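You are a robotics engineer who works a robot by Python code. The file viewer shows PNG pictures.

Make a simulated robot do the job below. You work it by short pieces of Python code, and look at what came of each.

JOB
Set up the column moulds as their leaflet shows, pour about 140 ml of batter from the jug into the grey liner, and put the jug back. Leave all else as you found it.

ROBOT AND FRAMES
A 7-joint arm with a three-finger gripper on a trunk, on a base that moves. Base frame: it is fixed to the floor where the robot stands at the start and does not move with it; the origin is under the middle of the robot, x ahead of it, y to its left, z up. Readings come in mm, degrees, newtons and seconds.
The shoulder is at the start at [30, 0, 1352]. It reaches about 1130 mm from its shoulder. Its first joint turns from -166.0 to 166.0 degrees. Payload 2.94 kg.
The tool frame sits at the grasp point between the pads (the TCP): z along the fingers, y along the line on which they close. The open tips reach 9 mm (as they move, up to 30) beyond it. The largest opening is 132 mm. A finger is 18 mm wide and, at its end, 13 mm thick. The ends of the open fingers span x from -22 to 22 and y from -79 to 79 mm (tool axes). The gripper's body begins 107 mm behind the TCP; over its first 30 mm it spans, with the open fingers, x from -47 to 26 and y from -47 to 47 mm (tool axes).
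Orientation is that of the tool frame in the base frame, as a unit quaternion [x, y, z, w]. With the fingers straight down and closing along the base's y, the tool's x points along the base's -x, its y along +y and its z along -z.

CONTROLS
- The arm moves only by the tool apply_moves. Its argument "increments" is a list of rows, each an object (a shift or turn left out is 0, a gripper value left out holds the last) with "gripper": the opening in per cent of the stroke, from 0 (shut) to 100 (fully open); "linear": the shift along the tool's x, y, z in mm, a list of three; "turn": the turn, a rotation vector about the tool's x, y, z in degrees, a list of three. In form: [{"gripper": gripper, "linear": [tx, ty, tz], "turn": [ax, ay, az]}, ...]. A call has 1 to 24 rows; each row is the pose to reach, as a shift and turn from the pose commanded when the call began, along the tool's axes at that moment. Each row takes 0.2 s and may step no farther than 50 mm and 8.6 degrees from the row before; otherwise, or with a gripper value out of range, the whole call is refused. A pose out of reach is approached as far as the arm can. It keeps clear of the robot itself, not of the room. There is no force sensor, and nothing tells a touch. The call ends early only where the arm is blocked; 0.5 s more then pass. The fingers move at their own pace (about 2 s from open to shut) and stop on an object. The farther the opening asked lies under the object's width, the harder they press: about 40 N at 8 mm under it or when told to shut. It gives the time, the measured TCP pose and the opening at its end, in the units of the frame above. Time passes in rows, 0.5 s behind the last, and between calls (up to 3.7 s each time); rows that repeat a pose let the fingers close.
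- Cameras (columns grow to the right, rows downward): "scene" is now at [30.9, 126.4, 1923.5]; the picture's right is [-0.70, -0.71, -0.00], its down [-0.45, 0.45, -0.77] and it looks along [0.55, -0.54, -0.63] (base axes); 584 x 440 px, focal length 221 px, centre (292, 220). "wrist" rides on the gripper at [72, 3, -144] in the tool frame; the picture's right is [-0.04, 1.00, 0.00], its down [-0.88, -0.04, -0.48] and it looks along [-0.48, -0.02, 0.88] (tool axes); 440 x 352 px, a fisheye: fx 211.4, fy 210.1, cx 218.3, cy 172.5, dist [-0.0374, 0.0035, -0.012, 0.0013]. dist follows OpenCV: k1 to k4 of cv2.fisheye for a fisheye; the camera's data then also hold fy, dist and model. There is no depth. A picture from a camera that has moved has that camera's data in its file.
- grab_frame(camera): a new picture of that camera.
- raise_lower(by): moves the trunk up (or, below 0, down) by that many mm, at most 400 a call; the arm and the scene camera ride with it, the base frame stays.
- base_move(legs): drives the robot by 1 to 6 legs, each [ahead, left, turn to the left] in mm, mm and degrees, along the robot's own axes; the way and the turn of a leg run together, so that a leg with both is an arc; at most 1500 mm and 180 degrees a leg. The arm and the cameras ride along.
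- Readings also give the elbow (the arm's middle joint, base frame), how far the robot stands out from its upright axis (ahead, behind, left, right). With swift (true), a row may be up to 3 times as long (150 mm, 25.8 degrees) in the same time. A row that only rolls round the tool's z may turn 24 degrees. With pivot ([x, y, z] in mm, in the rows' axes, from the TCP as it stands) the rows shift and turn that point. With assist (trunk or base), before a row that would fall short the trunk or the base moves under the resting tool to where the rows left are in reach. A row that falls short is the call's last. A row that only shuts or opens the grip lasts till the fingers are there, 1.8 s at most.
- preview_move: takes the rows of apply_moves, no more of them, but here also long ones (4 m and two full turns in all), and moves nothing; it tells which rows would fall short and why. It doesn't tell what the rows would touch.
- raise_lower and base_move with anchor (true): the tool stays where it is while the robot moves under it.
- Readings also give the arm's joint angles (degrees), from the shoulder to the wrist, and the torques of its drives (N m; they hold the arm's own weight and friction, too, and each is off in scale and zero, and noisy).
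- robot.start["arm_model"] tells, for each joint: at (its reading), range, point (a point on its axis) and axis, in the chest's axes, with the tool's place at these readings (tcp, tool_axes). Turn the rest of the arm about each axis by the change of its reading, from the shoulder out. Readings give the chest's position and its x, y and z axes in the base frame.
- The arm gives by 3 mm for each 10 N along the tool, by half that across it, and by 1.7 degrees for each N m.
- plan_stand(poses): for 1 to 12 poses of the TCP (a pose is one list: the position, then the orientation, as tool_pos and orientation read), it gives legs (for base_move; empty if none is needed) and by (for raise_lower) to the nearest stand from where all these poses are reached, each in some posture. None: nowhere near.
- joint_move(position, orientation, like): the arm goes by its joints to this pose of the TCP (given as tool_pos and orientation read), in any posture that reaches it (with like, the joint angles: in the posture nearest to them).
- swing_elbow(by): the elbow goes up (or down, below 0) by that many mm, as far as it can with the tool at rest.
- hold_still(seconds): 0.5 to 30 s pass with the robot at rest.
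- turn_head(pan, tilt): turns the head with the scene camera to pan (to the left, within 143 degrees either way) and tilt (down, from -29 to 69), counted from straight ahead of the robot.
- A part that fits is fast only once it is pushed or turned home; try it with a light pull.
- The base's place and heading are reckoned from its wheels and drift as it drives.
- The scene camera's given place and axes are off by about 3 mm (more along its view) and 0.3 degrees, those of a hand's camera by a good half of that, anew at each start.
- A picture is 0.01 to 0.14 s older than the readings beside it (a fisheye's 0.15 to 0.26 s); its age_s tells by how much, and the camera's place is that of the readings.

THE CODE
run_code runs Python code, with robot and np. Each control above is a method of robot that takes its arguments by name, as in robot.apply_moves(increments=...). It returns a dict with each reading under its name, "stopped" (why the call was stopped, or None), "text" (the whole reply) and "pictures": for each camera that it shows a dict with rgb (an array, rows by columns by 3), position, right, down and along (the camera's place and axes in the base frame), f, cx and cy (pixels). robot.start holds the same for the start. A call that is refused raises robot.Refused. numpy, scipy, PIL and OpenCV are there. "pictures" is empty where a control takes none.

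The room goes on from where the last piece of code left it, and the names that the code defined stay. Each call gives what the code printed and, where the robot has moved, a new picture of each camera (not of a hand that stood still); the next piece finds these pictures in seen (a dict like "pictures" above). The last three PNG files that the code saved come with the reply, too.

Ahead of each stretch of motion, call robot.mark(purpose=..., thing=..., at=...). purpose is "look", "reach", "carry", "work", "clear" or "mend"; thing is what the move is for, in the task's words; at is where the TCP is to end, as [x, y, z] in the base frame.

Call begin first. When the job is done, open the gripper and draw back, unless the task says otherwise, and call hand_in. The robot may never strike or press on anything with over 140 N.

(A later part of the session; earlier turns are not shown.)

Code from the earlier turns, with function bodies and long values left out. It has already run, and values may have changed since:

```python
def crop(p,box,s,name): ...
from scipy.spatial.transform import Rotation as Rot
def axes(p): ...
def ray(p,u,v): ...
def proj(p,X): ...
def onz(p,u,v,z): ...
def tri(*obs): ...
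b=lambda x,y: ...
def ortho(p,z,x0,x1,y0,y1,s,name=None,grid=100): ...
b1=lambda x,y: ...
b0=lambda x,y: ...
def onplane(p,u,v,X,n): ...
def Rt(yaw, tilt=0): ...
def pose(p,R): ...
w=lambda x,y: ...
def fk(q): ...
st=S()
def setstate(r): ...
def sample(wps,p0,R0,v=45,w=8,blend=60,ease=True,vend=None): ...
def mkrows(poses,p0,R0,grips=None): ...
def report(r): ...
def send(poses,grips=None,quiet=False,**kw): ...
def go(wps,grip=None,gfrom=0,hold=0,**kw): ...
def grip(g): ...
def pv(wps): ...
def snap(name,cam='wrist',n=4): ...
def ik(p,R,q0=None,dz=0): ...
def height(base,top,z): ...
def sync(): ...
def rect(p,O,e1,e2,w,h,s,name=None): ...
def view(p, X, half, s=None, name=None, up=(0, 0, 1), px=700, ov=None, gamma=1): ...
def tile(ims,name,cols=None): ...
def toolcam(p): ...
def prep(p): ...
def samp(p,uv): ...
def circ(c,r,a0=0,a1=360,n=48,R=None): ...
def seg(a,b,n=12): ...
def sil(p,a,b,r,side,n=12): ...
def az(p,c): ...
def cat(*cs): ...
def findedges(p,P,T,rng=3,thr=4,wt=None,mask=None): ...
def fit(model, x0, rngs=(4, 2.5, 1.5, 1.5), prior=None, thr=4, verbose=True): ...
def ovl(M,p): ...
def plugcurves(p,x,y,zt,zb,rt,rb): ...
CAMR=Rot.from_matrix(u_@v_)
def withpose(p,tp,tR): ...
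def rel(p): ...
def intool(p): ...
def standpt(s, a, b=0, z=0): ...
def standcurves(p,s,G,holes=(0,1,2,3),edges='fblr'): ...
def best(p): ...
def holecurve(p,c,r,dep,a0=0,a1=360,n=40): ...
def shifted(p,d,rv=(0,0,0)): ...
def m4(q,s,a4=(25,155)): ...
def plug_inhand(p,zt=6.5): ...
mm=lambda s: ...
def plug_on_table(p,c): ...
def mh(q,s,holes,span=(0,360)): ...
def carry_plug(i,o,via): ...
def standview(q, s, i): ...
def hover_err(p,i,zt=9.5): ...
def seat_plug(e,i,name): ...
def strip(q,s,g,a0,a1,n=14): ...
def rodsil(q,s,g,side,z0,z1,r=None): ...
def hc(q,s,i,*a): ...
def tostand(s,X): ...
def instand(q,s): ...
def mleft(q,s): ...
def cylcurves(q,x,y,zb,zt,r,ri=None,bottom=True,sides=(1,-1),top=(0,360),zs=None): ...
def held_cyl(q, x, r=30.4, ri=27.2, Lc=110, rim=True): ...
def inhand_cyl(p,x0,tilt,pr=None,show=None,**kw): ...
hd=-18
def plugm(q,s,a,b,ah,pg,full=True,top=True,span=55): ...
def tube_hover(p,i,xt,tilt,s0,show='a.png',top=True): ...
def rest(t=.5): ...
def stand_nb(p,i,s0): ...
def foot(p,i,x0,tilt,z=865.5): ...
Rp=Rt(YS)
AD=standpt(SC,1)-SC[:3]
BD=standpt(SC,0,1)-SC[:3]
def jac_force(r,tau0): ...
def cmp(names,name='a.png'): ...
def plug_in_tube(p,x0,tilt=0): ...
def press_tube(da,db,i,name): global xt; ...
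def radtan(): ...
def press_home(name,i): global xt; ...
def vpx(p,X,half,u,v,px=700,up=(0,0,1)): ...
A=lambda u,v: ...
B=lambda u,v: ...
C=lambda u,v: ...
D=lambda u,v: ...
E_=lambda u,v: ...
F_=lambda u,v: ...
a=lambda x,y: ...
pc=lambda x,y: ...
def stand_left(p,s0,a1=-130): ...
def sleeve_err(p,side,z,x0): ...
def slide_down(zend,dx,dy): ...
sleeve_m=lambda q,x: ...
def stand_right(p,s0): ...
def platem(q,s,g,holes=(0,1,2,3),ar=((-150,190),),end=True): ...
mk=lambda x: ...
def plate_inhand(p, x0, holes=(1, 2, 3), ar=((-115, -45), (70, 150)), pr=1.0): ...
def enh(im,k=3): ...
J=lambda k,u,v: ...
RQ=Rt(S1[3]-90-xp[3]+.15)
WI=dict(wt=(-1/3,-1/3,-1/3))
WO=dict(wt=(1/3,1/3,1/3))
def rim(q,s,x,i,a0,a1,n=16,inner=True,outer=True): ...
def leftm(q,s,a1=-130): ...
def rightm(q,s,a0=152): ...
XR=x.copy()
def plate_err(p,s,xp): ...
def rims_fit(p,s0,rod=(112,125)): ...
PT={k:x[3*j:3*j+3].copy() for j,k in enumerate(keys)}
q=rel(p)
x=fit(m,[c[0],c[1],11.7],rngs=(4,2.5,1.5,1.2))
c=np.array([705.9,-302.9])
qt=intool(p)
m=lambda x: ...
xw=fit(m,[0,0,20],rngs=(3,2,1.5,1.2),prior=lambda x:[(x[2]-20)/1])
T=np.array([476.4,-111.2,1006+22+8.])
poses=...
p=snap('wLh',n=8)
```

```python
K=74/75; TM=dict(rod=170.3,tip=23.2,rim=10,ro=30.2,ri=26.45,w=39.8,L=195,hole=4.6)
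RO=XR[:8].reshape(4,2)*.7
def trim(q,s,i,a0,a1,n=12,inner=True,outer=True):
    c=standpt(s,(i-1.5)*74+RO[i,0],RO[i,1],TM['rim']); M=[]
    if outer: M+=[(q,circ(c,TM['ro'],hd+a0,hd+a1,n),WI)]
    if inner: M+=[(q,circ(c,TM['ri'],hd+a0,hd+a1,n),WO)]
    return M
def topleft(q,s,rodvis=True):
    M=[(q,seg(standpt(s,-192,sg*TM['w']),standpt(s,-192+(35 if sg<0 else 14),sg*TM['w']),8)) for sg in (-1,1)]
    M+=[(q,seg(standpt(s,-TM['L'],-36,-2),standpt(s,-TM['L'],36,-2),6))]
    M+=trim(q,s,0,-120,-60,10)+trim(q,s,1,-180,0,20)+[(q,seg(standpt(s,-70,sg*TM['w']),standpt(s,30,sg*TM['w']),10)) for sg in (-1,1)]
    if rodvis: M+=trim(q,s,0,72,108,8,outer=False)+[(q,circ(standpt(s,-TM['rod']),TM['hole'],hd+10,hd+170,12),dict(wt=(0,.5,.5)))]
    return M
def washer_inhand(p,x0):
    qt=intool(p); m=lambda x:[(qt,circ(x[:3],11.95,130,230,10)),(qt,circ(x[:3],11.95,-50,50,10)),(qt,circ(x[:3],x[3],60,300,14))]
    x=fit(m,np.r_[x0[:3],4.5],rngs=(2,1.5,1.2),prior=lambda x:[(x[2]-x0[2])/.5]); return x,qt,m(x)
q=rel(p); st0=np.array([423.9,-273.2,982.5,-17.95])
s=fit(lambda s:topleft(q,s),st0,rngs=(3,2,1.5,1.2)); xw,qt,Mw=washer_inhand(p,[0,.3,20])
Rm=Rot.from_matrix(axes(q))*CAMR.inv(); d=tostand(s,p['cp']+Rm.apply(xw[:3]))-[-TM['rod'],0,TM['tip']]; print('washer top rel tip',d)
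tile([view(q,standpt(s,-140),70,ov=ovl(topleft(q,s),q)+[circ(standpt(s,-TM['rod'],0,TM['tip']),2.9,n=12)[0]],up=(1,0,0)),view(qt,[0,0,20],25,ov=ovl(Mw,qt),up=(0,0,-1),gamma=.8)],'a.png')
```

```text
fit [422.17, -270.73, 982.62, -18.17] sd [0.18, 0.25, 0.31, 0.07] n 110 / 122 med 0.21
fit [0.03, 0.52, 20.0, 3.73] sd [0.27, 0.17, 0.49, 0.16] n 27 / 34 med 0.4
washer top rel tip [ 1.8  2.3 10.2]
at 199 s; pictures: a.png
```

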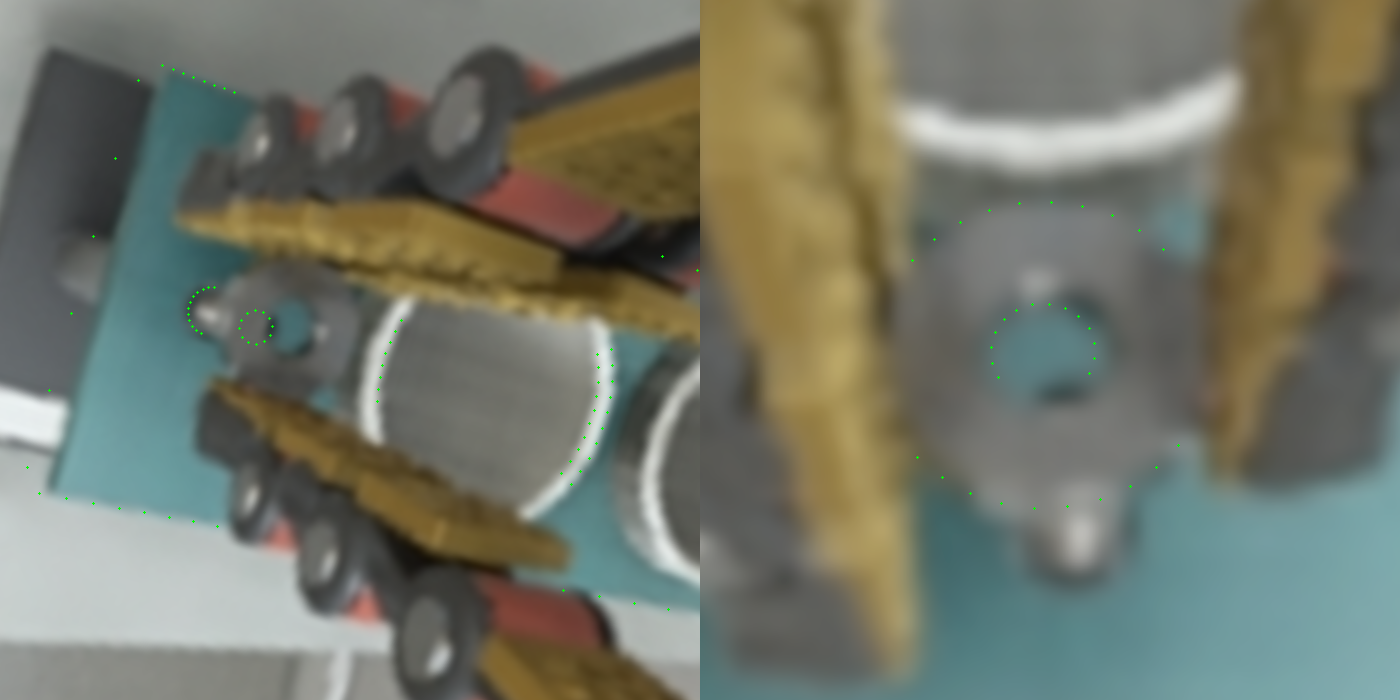

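```python
TM['L']=190
c0=st.cp-1.1*AD-1.8*BD
send([(c0+[0,0,-z],Rp) for z in (3,6,6.5)])
def washer_err(p,side,s0,xw,mod=None):
    q=rel(p); f=mod or (topleft if side<0 else topright)
    s=fit(lambda s:f(q,s),s0,rngs=(3,2,1.5,1.2)); qt=intool(p)
    Rm=Rot.from_matrix(axes(q))*CAMR.inv(); d=tostand(s,p['cp']+Rm.apply(xw[:3]))-[side*TM['rod'],0,TM['tip']]; print('part rel tip',np.round(d,2).tolist())
    tip=Rm.inv().apply(standpt(s,side*TM['rod'],0,TM['tip'])-p['cp'])
    tile([view(q,standpt(s,side*140),70,ov=ovl(f(q,s),q),up=(1,0,0)),view(qt,[0,0,20],22,ov=[circ(tip,2.9,n=12)[0],circ(xw[:3],4.5,n=12)[0]],up=(0,0,-1),gamma=.8)],'a.png')
    return s,d
xw=np.array([0,.3,20.])
p=snap('wLh2',n=8); s,d=washer_err(p,-1,s,xw,lambda q,s:topleft(q,s,False))
```

```text
t 199.5 pos [ 473.9 -110.2 1029.4] err [-1.1 -0.6 -0.1] rot err [-0.07, 0.09, 0.04] grip 22.6 stop None 
  q [35.4, -7.7, 37.8, 108.3, 0.1, 41.5, 59.5] tau [-0.43, -12.38, -28.06, -8.47, -0.01, -0.08, -0.08] trunk 289.0
fit [422.82, -271.79, 980.54, -18.14] sd [0.18, 0.28, 0.32, 0.07] n 93 / 102 med 0.29
part rel tip [-0.06, -0.62, 5.76]
at 200 s; pictures: scene, wrist, a.png
```

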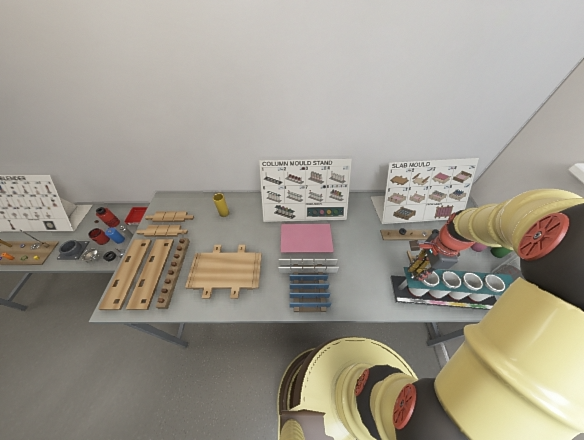

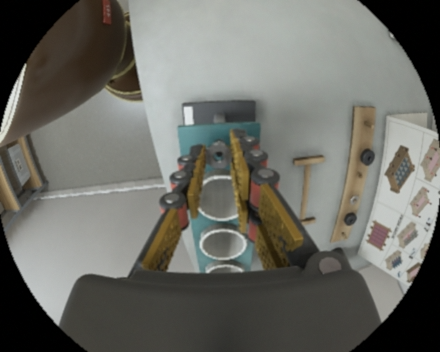

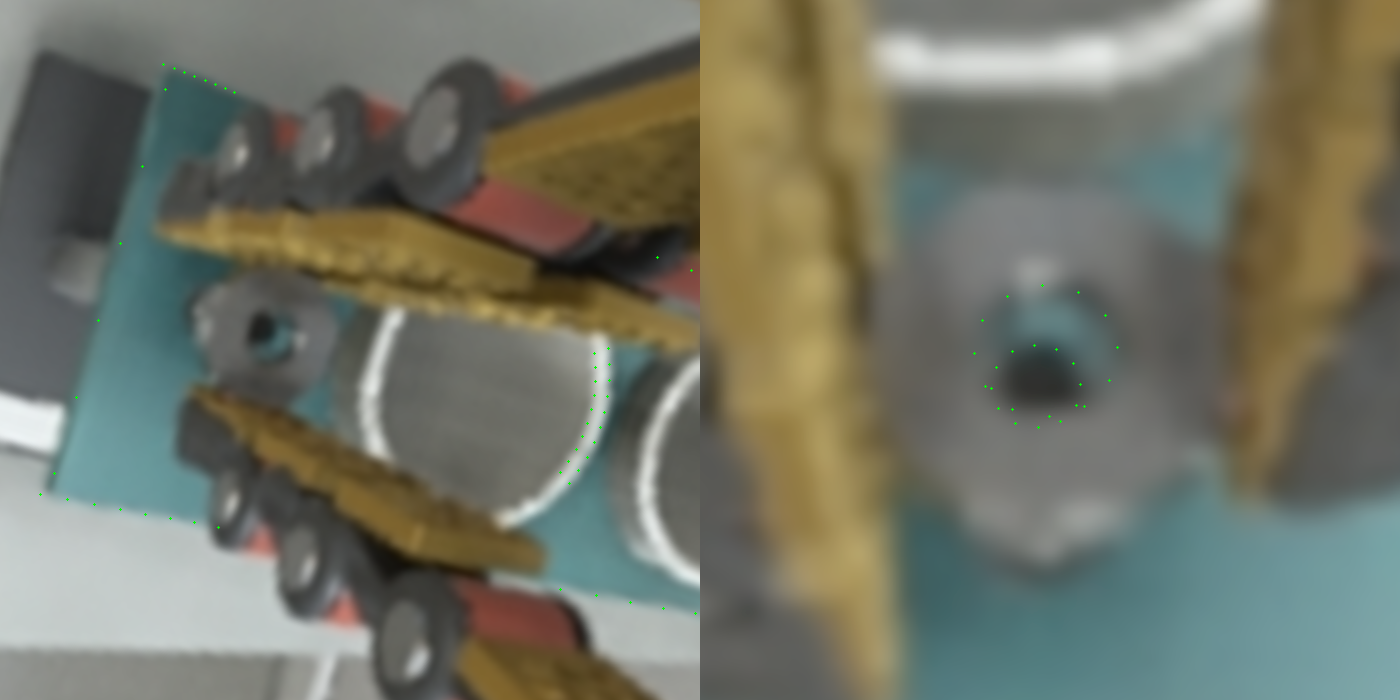

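```python
tau0=np.array(st.r['joint torques']); c0=st.cp+.45*BD
robot.mark(purpose="work",thing="washer",at=[475.5,-110,1007])
r=send([(c0+[0,0,-z],Rp) for z in (2,5,8.5)]); F=jac_force(r,tau0); print('F',F)
p=snap('wLh3',n=4); im=view(intool(p),[0,0,20],22,up=(0,0,-1),gamma=.8,px=500)
if F<2.2:
    r=send([(np.r_[c0[:2],z],Rp) for z in (1014,1008.5,1007)]); print('F',jac_force(r,tau0))
p=snap('wLh4',n=4); tile([im,view(intool(p),[0,0,20],22,up=(0,0,-1),gamma=.8,px=500)],'a.png')
```

```text
t 200.5 pos [ 475.1 -113.5 1020.8] err [-0.4 -3.8 -0.2] rot err [-0.07, 0.09, 0.04] grip 22.6 stop None 
  q [35.4, -7.1, 38.3, 108.3, 0.1, 40.4, 59.4] tau [-0.47, -13.43, -27.69, -8.25, -0.07, 0.13, 0.04] trunk 289.0
F -0.4493893880170857
t 201.1 pos [ 475.2 -112.  1009.6] err [-0.3 -2.3  2.6] rot err [-0.09, -0.07, 0.04] grip 22.6 stop None 
  q [35.3, -6.4, 39.2, 108.2, 0.0, 38.8, 59.5] tau [-0.68, -10.78, -23.57, -5.99, 0.1, 0.24, -0.03] trunk 289.0
F 7.3311975259768
at 201 s; pictures: scene, wrist, a.png
```

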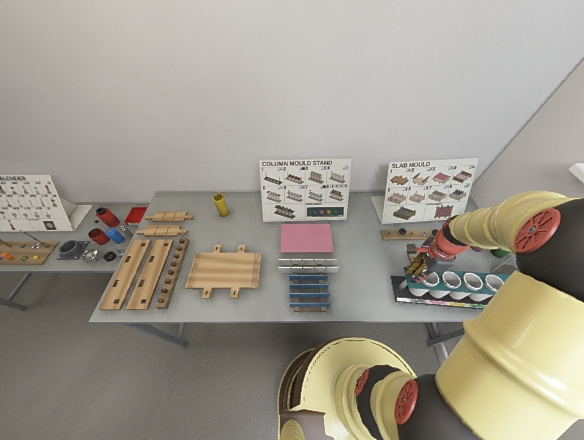

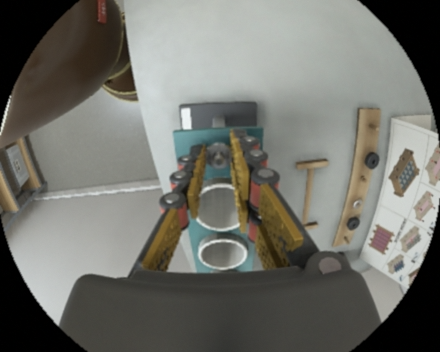

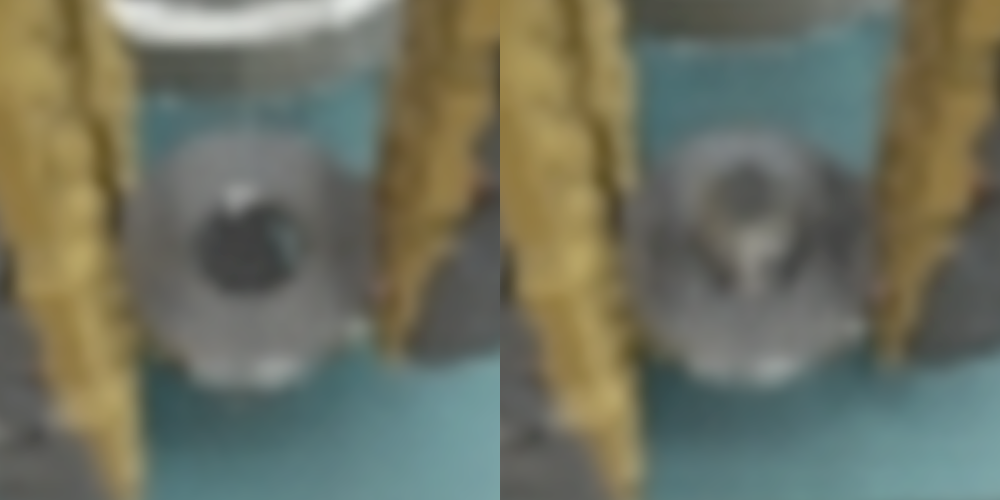

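```python
robot.mark(purpose="clear",thing="washer",at=[475.5,-110,1060])
send([(st.cp+[0,0,3],Rp)]*3,[30]*3)
p=snap('wLrel',n=4); im=view(intool(p),[0,0,22],25,up=(0,0,-1),gamma=.8,px=600)
robot.mark(purpose="reach",thing="washer",at=[693,-362,889])
c=PT['wR'][:2]+[1,3]
go([(st.cp+[0,0,48],Rp,15),([c[0]-40,c[1]+40,1040],Rp,70),([c[0],c[1],960],Rp,20),([c[0],c[1],918],Rp)],v=45,hold=1)
p=snap('wR',n=8); q=rel(p)
m=lambda x:[(q,circ([x[0],x[1],867.5],x[2],n=28))]
x=fit(m,[c[0],c[1],11.9],rngs=(4,2.5,1.5,1.2))
tile([im,view(q,[x[0],x[1],868],45,ov=ovl(m(x),q),up=(1,0,0),px=600)],'a.png')
```

```text
t 202.2 pos [ 473.8 -109.7 1011. ] err [-1.7  0.   1. ] rot err [0.0, 0.0, 0.04] grip 39.6 stop None 
  q [35.3, -6.4, 39.1, 108.3, 0.1, 38.9, 59.5] tau [0.59, -12.66, -28.24, -8.42, -0.13, -0.07, -0.03] trunk 289.0
t 204.9 pos [ 690.9 -366.   917.9] err [-2.2 -4.2 -0.1] rot err [0.12, 0.23, 0.04] grip 39.6 stop None 
  q [35.8, 46.3, 22.7, 54.2, 0.1, 56.6, 59.0] tau [0.06, -28.77, -37.02, -10.46, -0.08, 0.01, 0.0] trunk 289.0
fit [694.1, -358.93, 11.32] sd [0.15, 0.17, 0.11] n 24 / 28 med 0.2
at 205 s; pictures: scene, wrist, a.png
```

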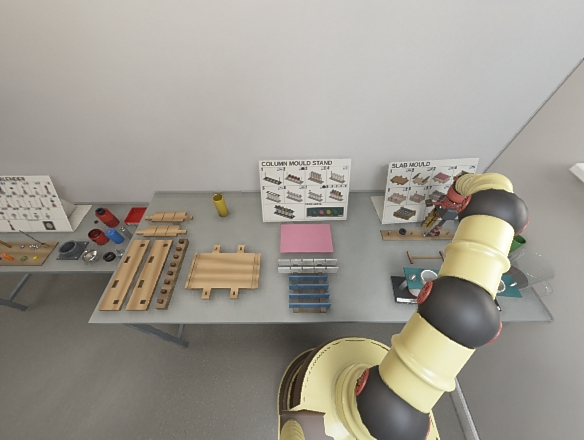

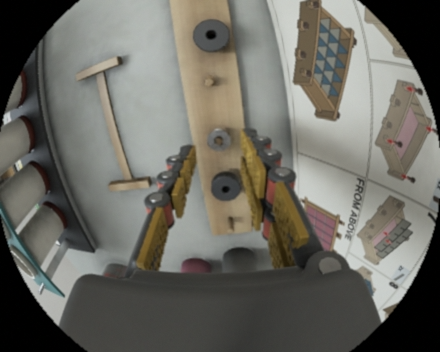

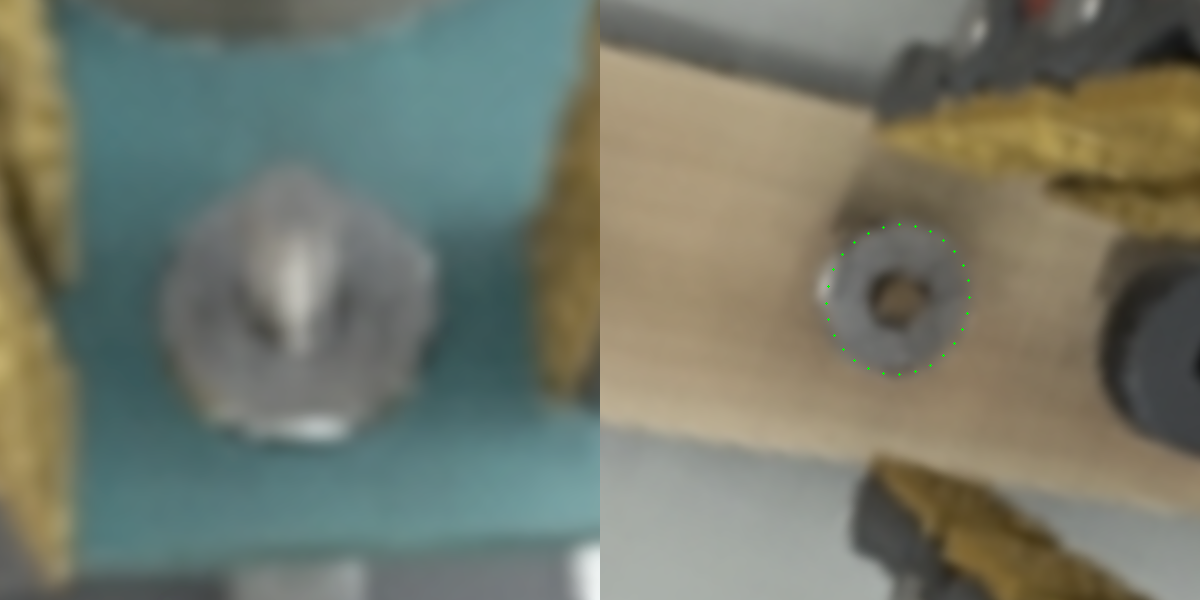

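```python
c=np.array([694.2,-358.8])
send([(np.array([c[0],c[1],z]),Rp) for z in (908,896,889.5,888.5)]); grip(10)
p=snap('wRg',n=8); qt=intool(p)
m=lambda x:[(qt,circ([x[0],x[1],x[2]],11.7,n=28))]
xw=fit(m,[0,0,21],rngs=(3,2,1.5,1.2),prior=lambda x:[(x[2]-21)/.5])
robot.mark(purpose="carry",thing="washer",at=[372,-434,1031])
T=np.array([371.8,-434.0,1005+23+4.])
poses=sample([(st.cp+[0,0,14],Rp)],st.cp,st.cR,v=8,ease=False)
poses+=sample([(st.cp+[-20,5,155],Rp,60),(T+[60,8,28],Rp,30),(T+[0,0,6],Rp)],poses[-1][0],Rp,v=44)+[(T+[0,0,1.5],Rp),(T,Rp)]
send(poses)
def topright(q,s):
    M=[(q,seg(standpt(s,20,sg*TM['w']),standpt(s,135,sg*TM['w']),14)) for sg in (-1,1)]
    M+=trim(q,s,3,-180,170,36)+trim(q,s,2,-160,-20,14)
    return M
p=snap('wRh',n=8); s,d=washer_err(p,1,[424.5,-272,981,-17.95],xw)
```

```text
t 205.9 pos [ 692.1 -362.1  888. ] err [-2.1 -3.3 -0.5] rot err [0.03, 0.16, 0.04] grip 39.6 stop None 
  q [35.6, 48.2, 23.5, 53.8, 0.1, 54.2, 59.2] tau [0.03, -28.87, -36.91, -10.23, -0.04, -0.21, -0.02] trunk 289.0
t 207.6 pos [ 691.9 -362.4  888. ] err [-2.3 -3.6 -0.5] rot err [-0.16, 0.03, 0.04] grip 22.2 stop None 
  q [35.6, 48.1, 23.5, 53.9, 0.0, 54.1, 59.3] tau [-1.32, -27.86, -35.83, -9.47, 0.13, 0.38, 0.03] trunk 289.0
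fit [-1.67, 0.08, 20.94] sd [0.27, 0.14, 0.48] n 24 / 28 med 0.21
t 211.3 pos [ 369.2 -435.5 1032.3] err [-2.6 -1.5  0.3] rot err [-0.07, 0.09, 0.2] grip 22.2 stop None 
  q [61.5, 24.8, 26.6, 72.2, 0.1, 56.2, 33.4] tau [-0.54, -23.42, -35.88, -10.86, -0.11, 0.01, 0.09] trunk 289.0
fit [424.84, -271.32, 982.48, -18.1] sd [0.16, 0.08, 0.27, 0.1] n 125 / 128 med 0.19
part rel tip [2.47, 0.19, 5.38]
at 211 s; pictures: scene, wrist, a.png
```

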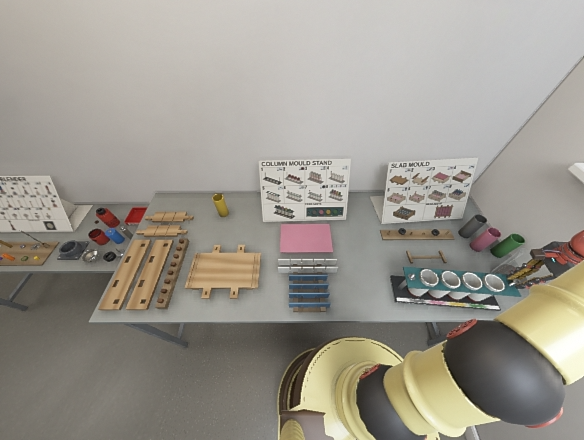

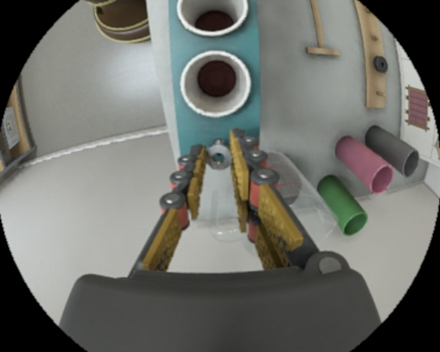

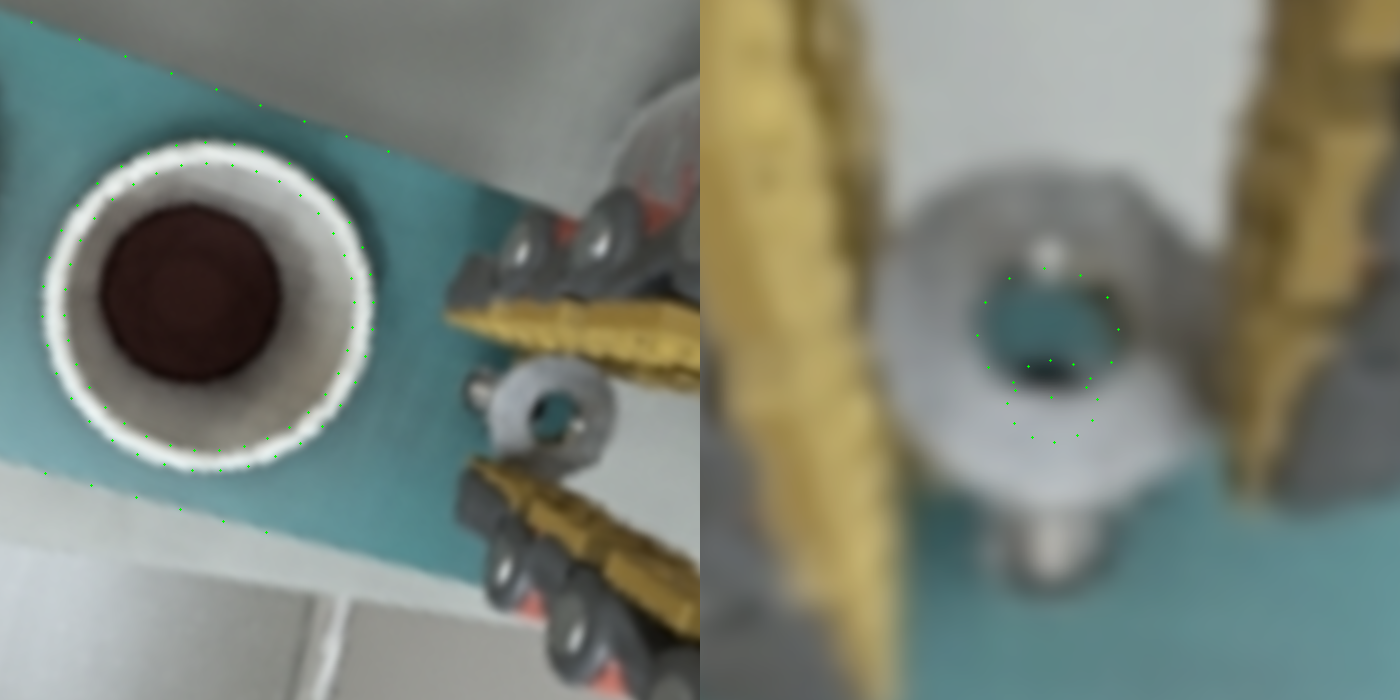

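```python
RD,TD=radtan(); c0=st.cp-2.0*RD-.5*TD
send([(c0+[0,0,-z],Rp) for z in (1,1.5)])
p=snap('wRh2',n=8); s,d=washer_err(p,1,s,xw)
```

```text
t 211.8 pos [ 369.6 -433.6 1031.1] err [-2.1 -1.7  0.6] rot err [-0.07, 0.09, 0.2] grip 22.2 stop None 
  q [61.4, 24.6, 26.7, 72.5, 0.0, 56.0, 33.5] tau [-0.11, -22.71, -35.63, -10.77, -0.01, 0.06, -0.05] trunk 289.0
fit [424.53, -270.89, 980.86, -18.03] sd [0.17, 0.08, 0.27, 0.11] n 126 / 128 med 0.19
part rel tip [0.86, -0.28, 5.5]
at 212 s; pictures: scene, wrist, a.png
```

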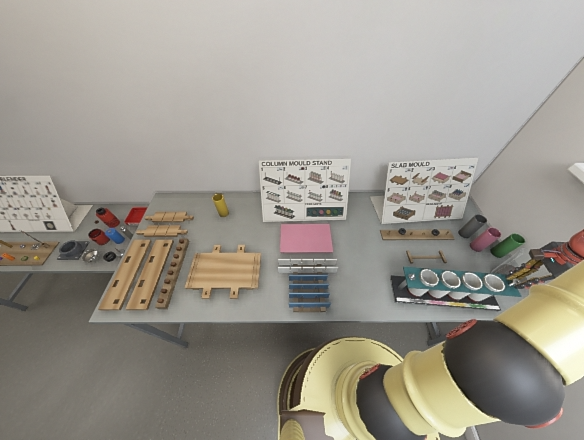

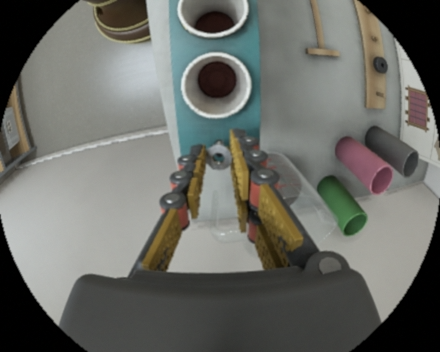

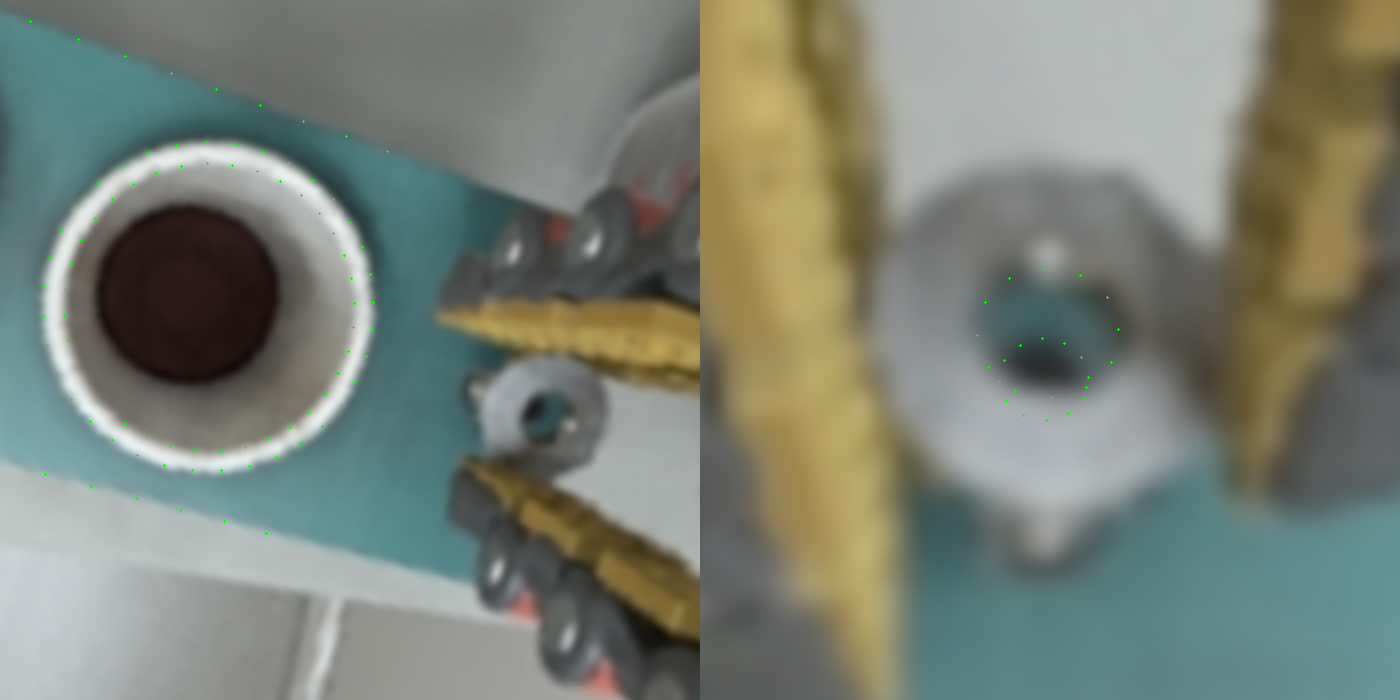

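```python
tau0=np.array(st.r['joint torques']); c0=st.cp-.5*AD+.1*BD
robot.mark(purpose="work",thing="washer",at=[372,-432,1010])
r=send([(c0+[0,0,-z],Rp) for z in (2,5,8.5)]); F=jac_force(r,tau0); print('F',F)
p=snap('wRh3',n=4); ims=[view(intool(p),[0,0,20],22,up=(0,0,-1),gamma=.8,px=450)]
if F<2.2:
    r=send([(np.r_[c0[:2],z],Rp) for z in (1015,1010.5,1009.5)]); F=jac_force(r,tau0); print('F',F)
    p=snap('wRh4',n=4); ims+=[view(intool(p),[0,0,20],22,up=(0,0,-1),gamma=.8,px=450)]
tile(ims,'a.png')
```

```text
t 212.7 pos [ 370.  -434.  1022.5] err [-2.  -2.5  0.5] rot err [-0.07, 0.09, 0.2] grip 22.2 stop None 
  q [61.4, 24.9, 27.1, 72.6, 0.1, 55.1, 33.4] tau [0.49, -23.23, -33.08, -8.88, -0.31, 0.34, 0.0] trunk 289.0
F 2.011273842919791
t 213.5 pos [ 370.6 -434.  1011.4] err [-1.4 -2.5  1.9] rot err [-0.16, 0.03, 0.2] grip 22.2 stop None 
  q [61.3, 25.5, 27.6, 72.7, 0.0, 53.9, 33.6] tau [-1.12, -22.27, -33.67, -8.58, 0.01, 0.38, 0.16] trunk 289.0
F 2.4733155399325786
at 214 s; pictures: scene, wrist, a.png
```

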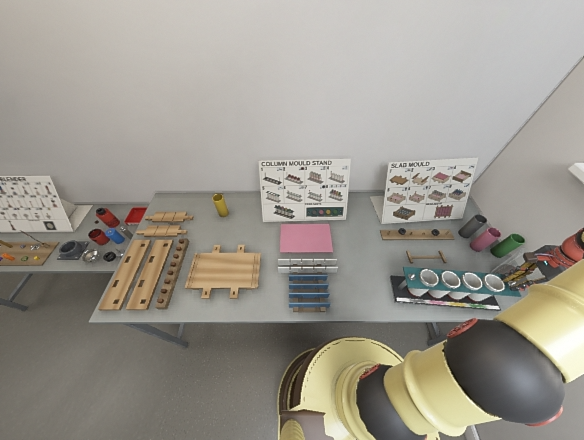

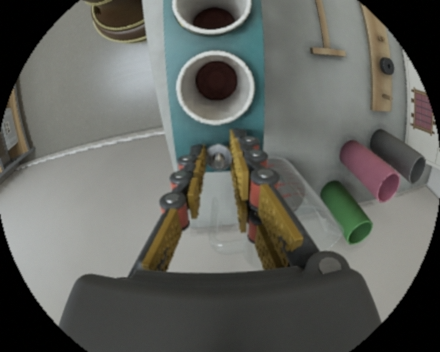

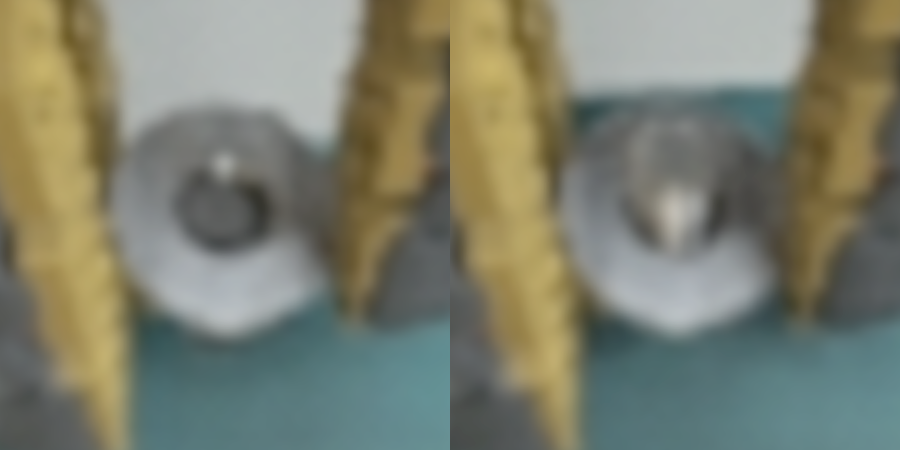

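```python
robot.mark(purpose="clear",thing="washer",at=[372,-432,1060])
send([(st.cp+[0,0,1],Rp)]*3,[34]*3,quiet=True)
p=snap('wRrel',n=4); im=view(intool(p),[0,0,22],25,up=(0,0,-1),gamma=.8,px=600)
robot.mark(purpose="reach",thing="knurled nut",at=[683,-413,898])
c=PT['kR'][:2]+[2,3]; RKg=Rt(-13)
go([(st.cp+[0,0,52],Rp,15),([c[0]-50,c[1]+5,1045],Rt(-35),70),([c[0],c[1],965],RKg,20),([c[0],c[1],930],RKg)],grip=35,v=45,w=8.4,hold=1)
p=snap('kR',n=8); q=rel(p)
m=lambda x:[(q,circ([x[0],x[1],x[2]],16.05,az(q,x)+75,az(q,x)+285,24)),(q,circ([x[0],x[1],x[2]],x[3],n=12)),(q,circ([x[0],x[1],x[2]-x[4]],16.05,az(q,x)-55,az(q,x)+55,12))]
x=fit(m,[c[0],c[1],876.7,4.2,11],rngs=(4,2.5,1.5,1.2),prior=lambda x:[(x[2]-876.7)/1])
tile([im,view(q,[x[0],x[1],872],30,ov=ovl(m(x),q),px=600,gamma=.7)],'a.png')
```

```text
t 218.1 pos [ 680.6 -414.8  930.8] err [-2.7 -2.   0.8] rot err [-0.13, -0.1, -0.33] grip 46.0 stop None 
  q [38.7, 51.8, 18.3, 48.0, 0.1, 61.4, -38.6] tau [-0.55, -29.26, -38.5, -11.4, -0.09, 0.04, 0.02] trunk 289.0
fit [685.44, -413.55, 876.72, 4.25, 11.06] sd [0.37, 0.14, 0.82, 0.15, 0.91] n 47 / 48 med 0.08
at 218 s; pictures: scene, wrist, a.png
```

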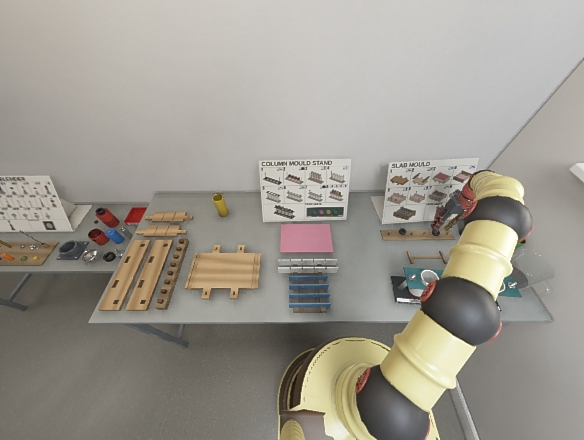

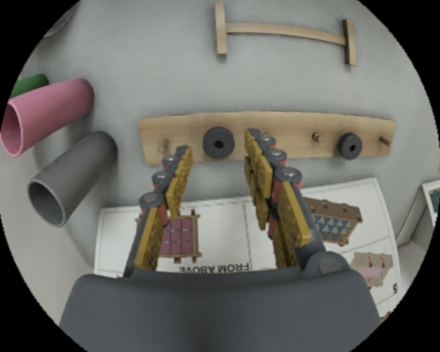

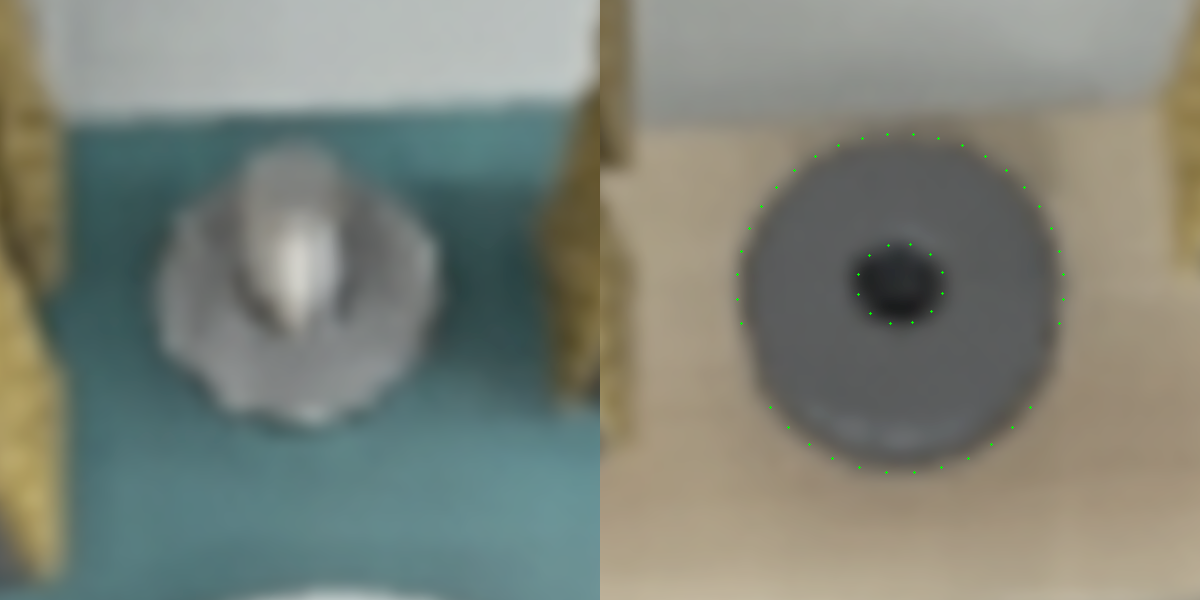

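```python
c=np.array([685.3,-413.5])
send([(np.array([c[0],c[1],z]),RKg) for z in (918,905,898,896.8)]); grip(16)
def knob_inhand(p,x0):
    qt=intool(p); m=lambda x:[(qt,circ(x[:3],16.05,120,240,14)),(qt,circ(x[:3],4.25,n=14)),(qt,circ([x[0],x[1],x[2]+11],16.05,-50,50,12))]
    x=fit(m,x0,rngs=(3,2,1.5,1.2),prior=lambda x:[(x[2]-x0[2])/.6]); return x
xk=knob_inhand(snap('kRg',n=8),np.array([0,0,20.3]))
robot.mark(purpose="carry",thing="knurled nut",at=[372,-433,1048])
RK=Rt(82); TIPR=np.array([372.6,-432.3,1004.3])
T=TIPR+[0,0,xk[2]+19+4]-np.r_[RK.apply([xk[0],xk[1],0])[:2],0]; print(T,ik(T,RK,q0=[61,25,26,72,0,56,-156])[0])
poses=sample([(st.cp+[0,0,22],RKg)],st.cp,st.cR,v=8,ease=False)
poses+=sample([(st.cp+[-20,5,160],Rt(10),60),(T+[60,8,22],Rt(75),30),(T+[0,0,6],RK)],poses[-1][0],RKg,v=44,w=8.4)+[(T+[0,0,1.5],RK),(T,RK)]
send(poses)
p=snap('kRh',n=8); crop(p,(140,70,300,280),5,'a.png')
```

```text
t 219.2 pos [ 683.5 -415.3  896.9] err [-1.8 -1.8  0.1] rot err [-0.14, -0.21, -0.21] grip 46.0 stop None 
  q [38.7, 54.4, 18.8, 47.0, 0.1, 59.3, -38.5] tau [-0.48, -30.23, -37.46, -10.79, 0.05, 0.05, -0.03] trunk 289.0
t 220.6 pos [ 683.7 -415.5  896.7] err [-1.6 -2.  -0.1] rot err [-0.01, -0.11, -0.21] grip 31.2 stop None 
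  q [38.7, 54.5, 18.7, 46.8, 0.1, 59.5, -38.5] tau [-0.8, -29.93, -37.82, -11.15, -0.15, 0.02, 0.0] trunk 289.0
fit [0.37, -0.03, 20.22] sd [0.22, 0.14, 0.51] n 33 / 40 med 0.16
[ 372.6 -431.9 1047.5] [  61.4   22.5   29.3   69.9    0.3   58.1 -156.6]
t 224.6 pos [ 370.3 -434.2 1047.4] err [-2.3 -2.3 -0.1] rot err [-0.14, 0.33, -0.03] grip 31.2 stop None 
  q [61.2, 24.2, 25.4, 72.7, -0.2, 57.5, -156.1] tau [0.01, -24.26, -35.22, -10.56, -0.14, -0.1, 0.02] trunk 289.0
at 225 s; pictures: scene, wrist, a.png
```

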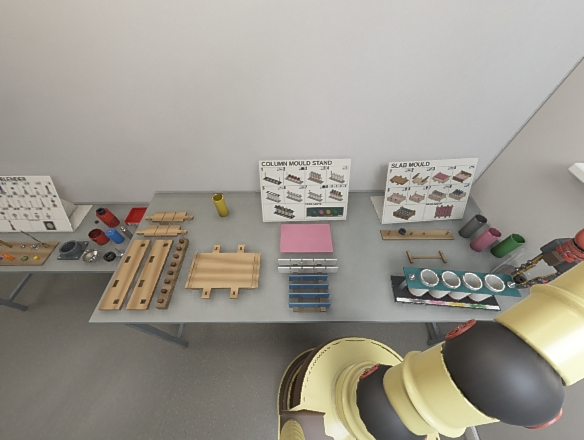

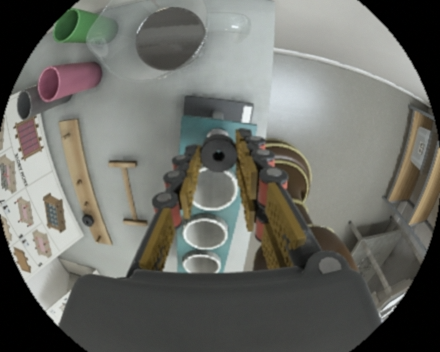

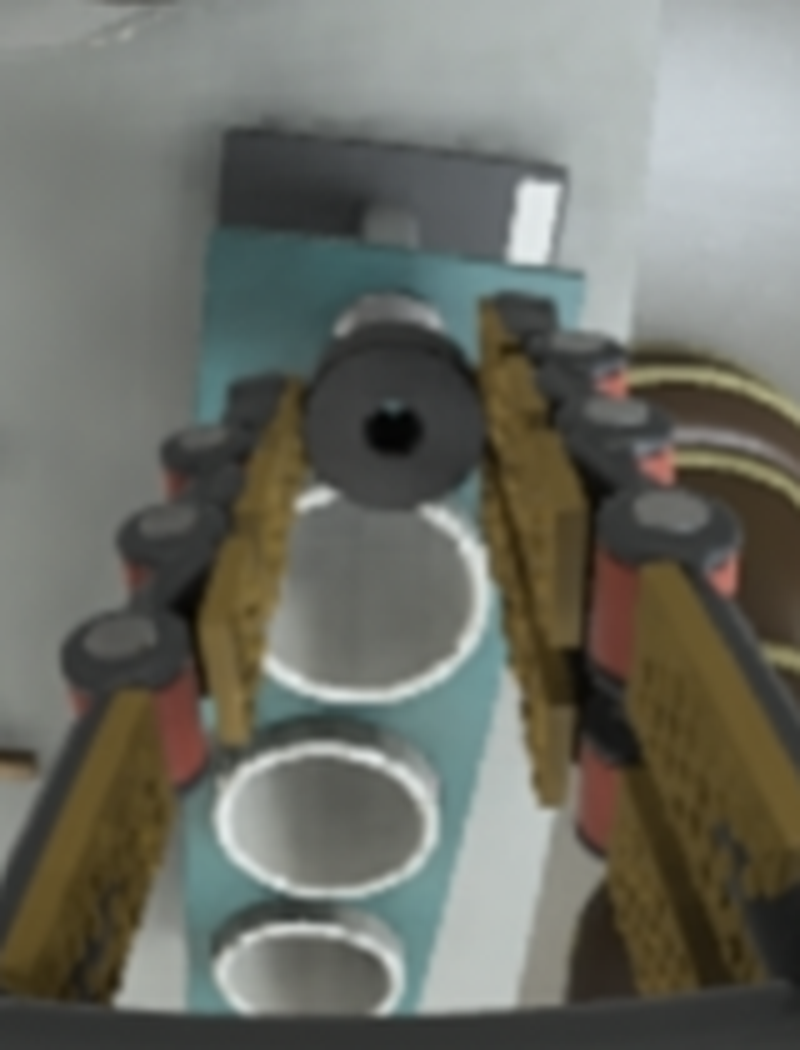

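```python
def toprightB(q,s):
    M=[(q,seg(standpt(s,187,TM['w']),standpt(s,150,TM['w']),10)),(q,seg(standpt(s,187,-TM['w']),standpt(s,176,-TM['w']),4))]
    M+=[(q,seg(standpt(s,70,-TM['w']),standpt(s,-30,-TM['w']),12)),(q,seg(standpt(s,20,TM['w']),standpt(s,-40,TM['w']),8))]
    M+=trim(q,s,3,45,215,20)+trim(q,s,2,0,180,18)+trim(q,s,2,-150,-30,10,outer=False)+trim(q,s,1,-160,-20,12,outer=False)
    return M
def knob_err(p,side,s0,xk,f):
    q=rel(p); s=fit(lambda s:f(q,s),s0,rngs=(3,2,1.5,1.2)); xk=knob_inhand(p,xk)
    Rm=Rot.from_matrix(axes(q))*CAMR.inv(); d=tostand(s,p['cp']+Rm.apply(xk+[0,0,19]))-[side*TM['rod'],0,TM['tip']]; print('knob foot rel tip',np.round(d,2).tolist())
    view(q,standpt(s,side*125),85,ov=ovl(f(q,s),q)+[circ(standpt(s,side*TM['rod'],0,2),12,n=24)[0]],up=(1,0,0),name='a.png',px=1000)
    return s,d,xk
s,d,xk=knob_err(p,1,[424.5,-271,981,-18.03],xk,toprightB)
```

```text
fit [425.43, -270.73, 980.59, -17.95] sd [0.17, 0.42, 0.45, 0.08] n 129 / 132 med 0.27
fit [0.27, 0.07, 20.28] sd [0.22, 0.15, 0.48] n 39 / 40 med 0.17
knob foot rel tip [-0.29, -0.79, 4.45]
at 225 s; pictures: a.png
```

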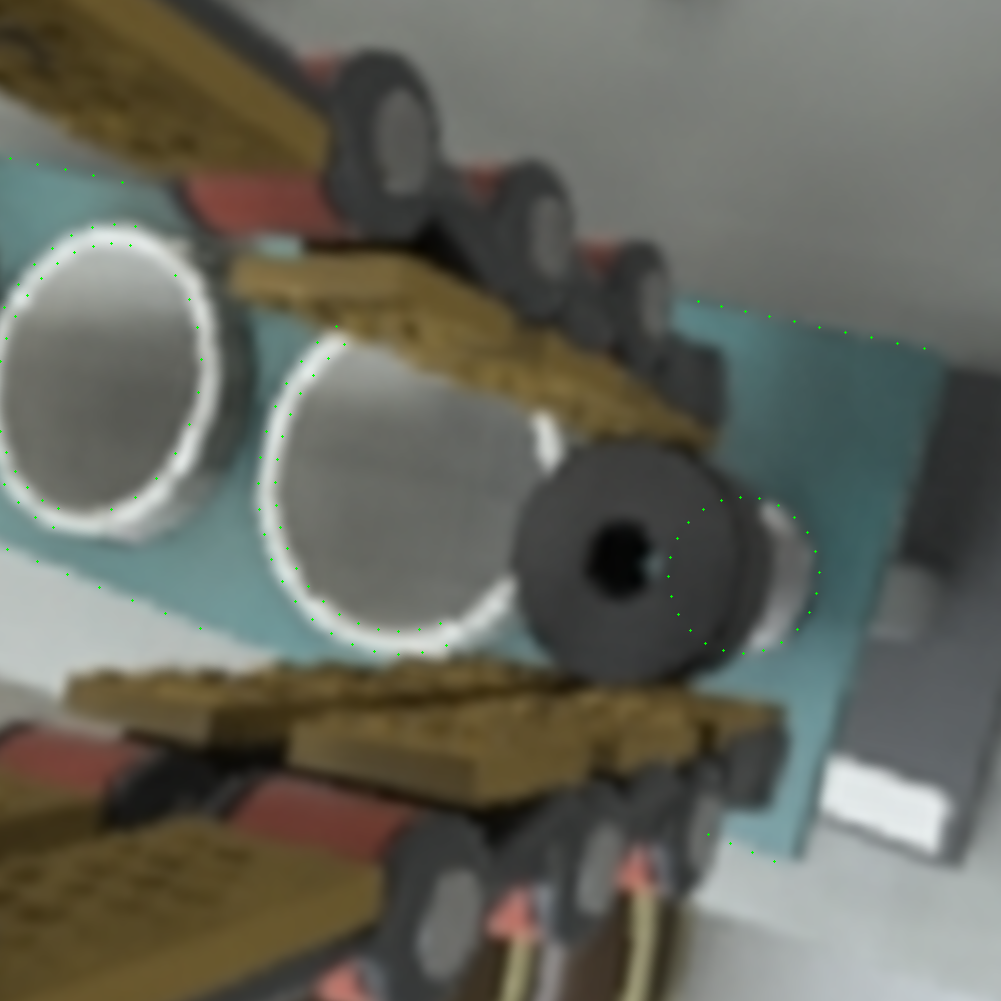

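```python
tau0=np.array(st.r['joint torques']); c0=st.cp+.15*AD+.4*BD; z_tip=st.cp[2]-d[2]; print('z at tip contact',z_tip)
robot.mark(purpose="work",thing="knurled nut",at=[373,-432,1023])
r=send([(c0+[0,0,-z],RK) for z in (2.5,6,9,9.5)]); F=jac_force(r,tau0); print('F',F)
p=snap('kRh2',n=8); s,d,xk=knob_err(p,1,s,xk,toprightB)
```

```text
z at tip contact 1043.0638007279426
t 225.7 pos [ 370.1 -434.5 1038.1] err [-2.9 -2.3  0.1] rot err [0.01, 0.16, -0.03] grip 31.2 stop None 
  q [61.3, 24.7, 25.7, 72.7, -0.1, 56.7, -156.2] tau [-0.4, -23.5, -35.63, -10.94, -0.27, -0.06, 0.04] trunk 289.0
F 0.14550732639351288
fit [425.77, -271.28, 981.71, -18.04] sd [0.18, 0.45, 0.45, 0.08] n 129 / 132 med 0.31
fit [0.41, 0.02, 20.21] sd [0.26, 0.16, 0.52] n 33 / 40 med 0.29
knob foot rel tip [-0.51, -0.46, -6.1]
at 226 s; pictures: scene, wrist, a.png
```

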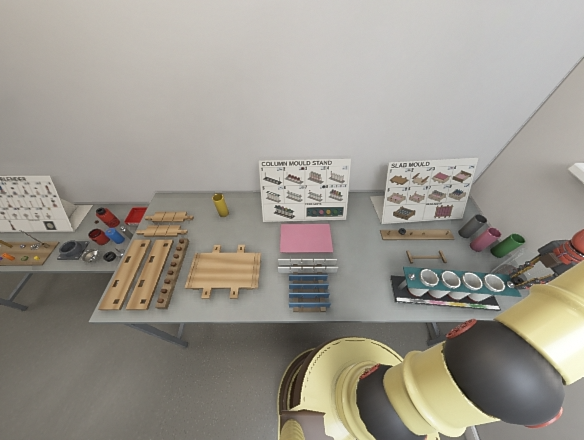

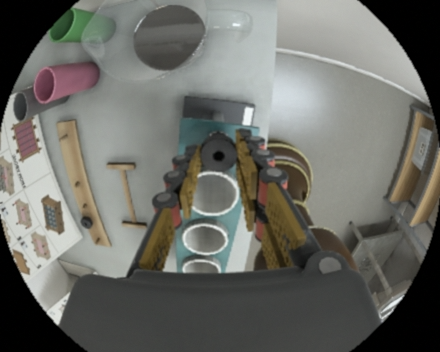

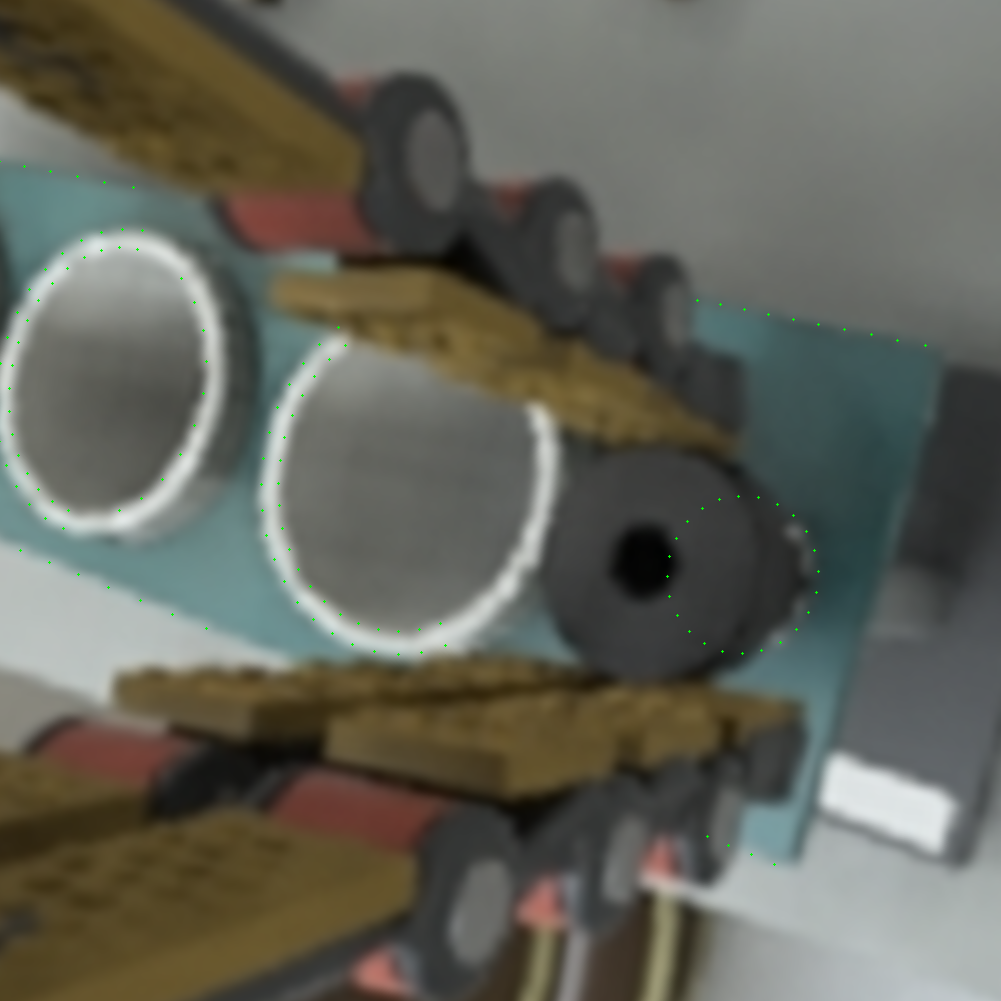

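```python
robot.mark(purpose='work',thing='right nut',at=[373,-432,1023])
for dz in (3,3,3,3,3):
    go([(st.cp+[0,0,-dz],st.cR)],quiet=True)
    F=jac_force(st.r,tau0); print(st.cp,st.p,round(F,1),st.r['joint torques'],st.r['gripper_width'])
    if F>8: break
p=snap('kRh3'); xk2=knob_inhand(p,xk)
view(rel(p),st.cp+[0,0,-30],70,up=(1,0,0),name='a.png',px=900)
```

```text
[ 373.  -432.2 1035. ] [ 370.3 -433.8 1034.5] 0.0 [-0.1, -23.82, -35.82, -10.34, -0.24, -0.08, 0.02] 31.2
[ 373.  -432.2 1032. ] [ 370.1 -432.9 1031.4] 0.4 [-0.06, -23.84, -35.05, -10.51, -0.23, -0.04, 0.01] 31.2
[ 373.  -432.2 1029. ] [ 369.7 -433.8 1028.6] 0.0 [0.43, -23.95, -35.6, -10.44, -0.09, -0.15, -0.02] 31.2
[ 373.  -432.2 1026. ] [ 369.6 -433.8 1028.6] 5.1 [-0.24, -20.72, -32.07, -9.36, -0.31, -0.26, 0.02] 31.2
[ 373.  -432.2 1023. ] [ 369.7 -433.8 1028.6] 9.0 [-0.33, -18.72, -28.62, -8.77, -0.12, -0.74, -0.02] 31.2
fit [0.58, -0.13, 19.87] sd [0.26, 0.16, 0.52] n 34 / 40 med 0.31
at 228 s; pictures: scene, wrist, a.png
```

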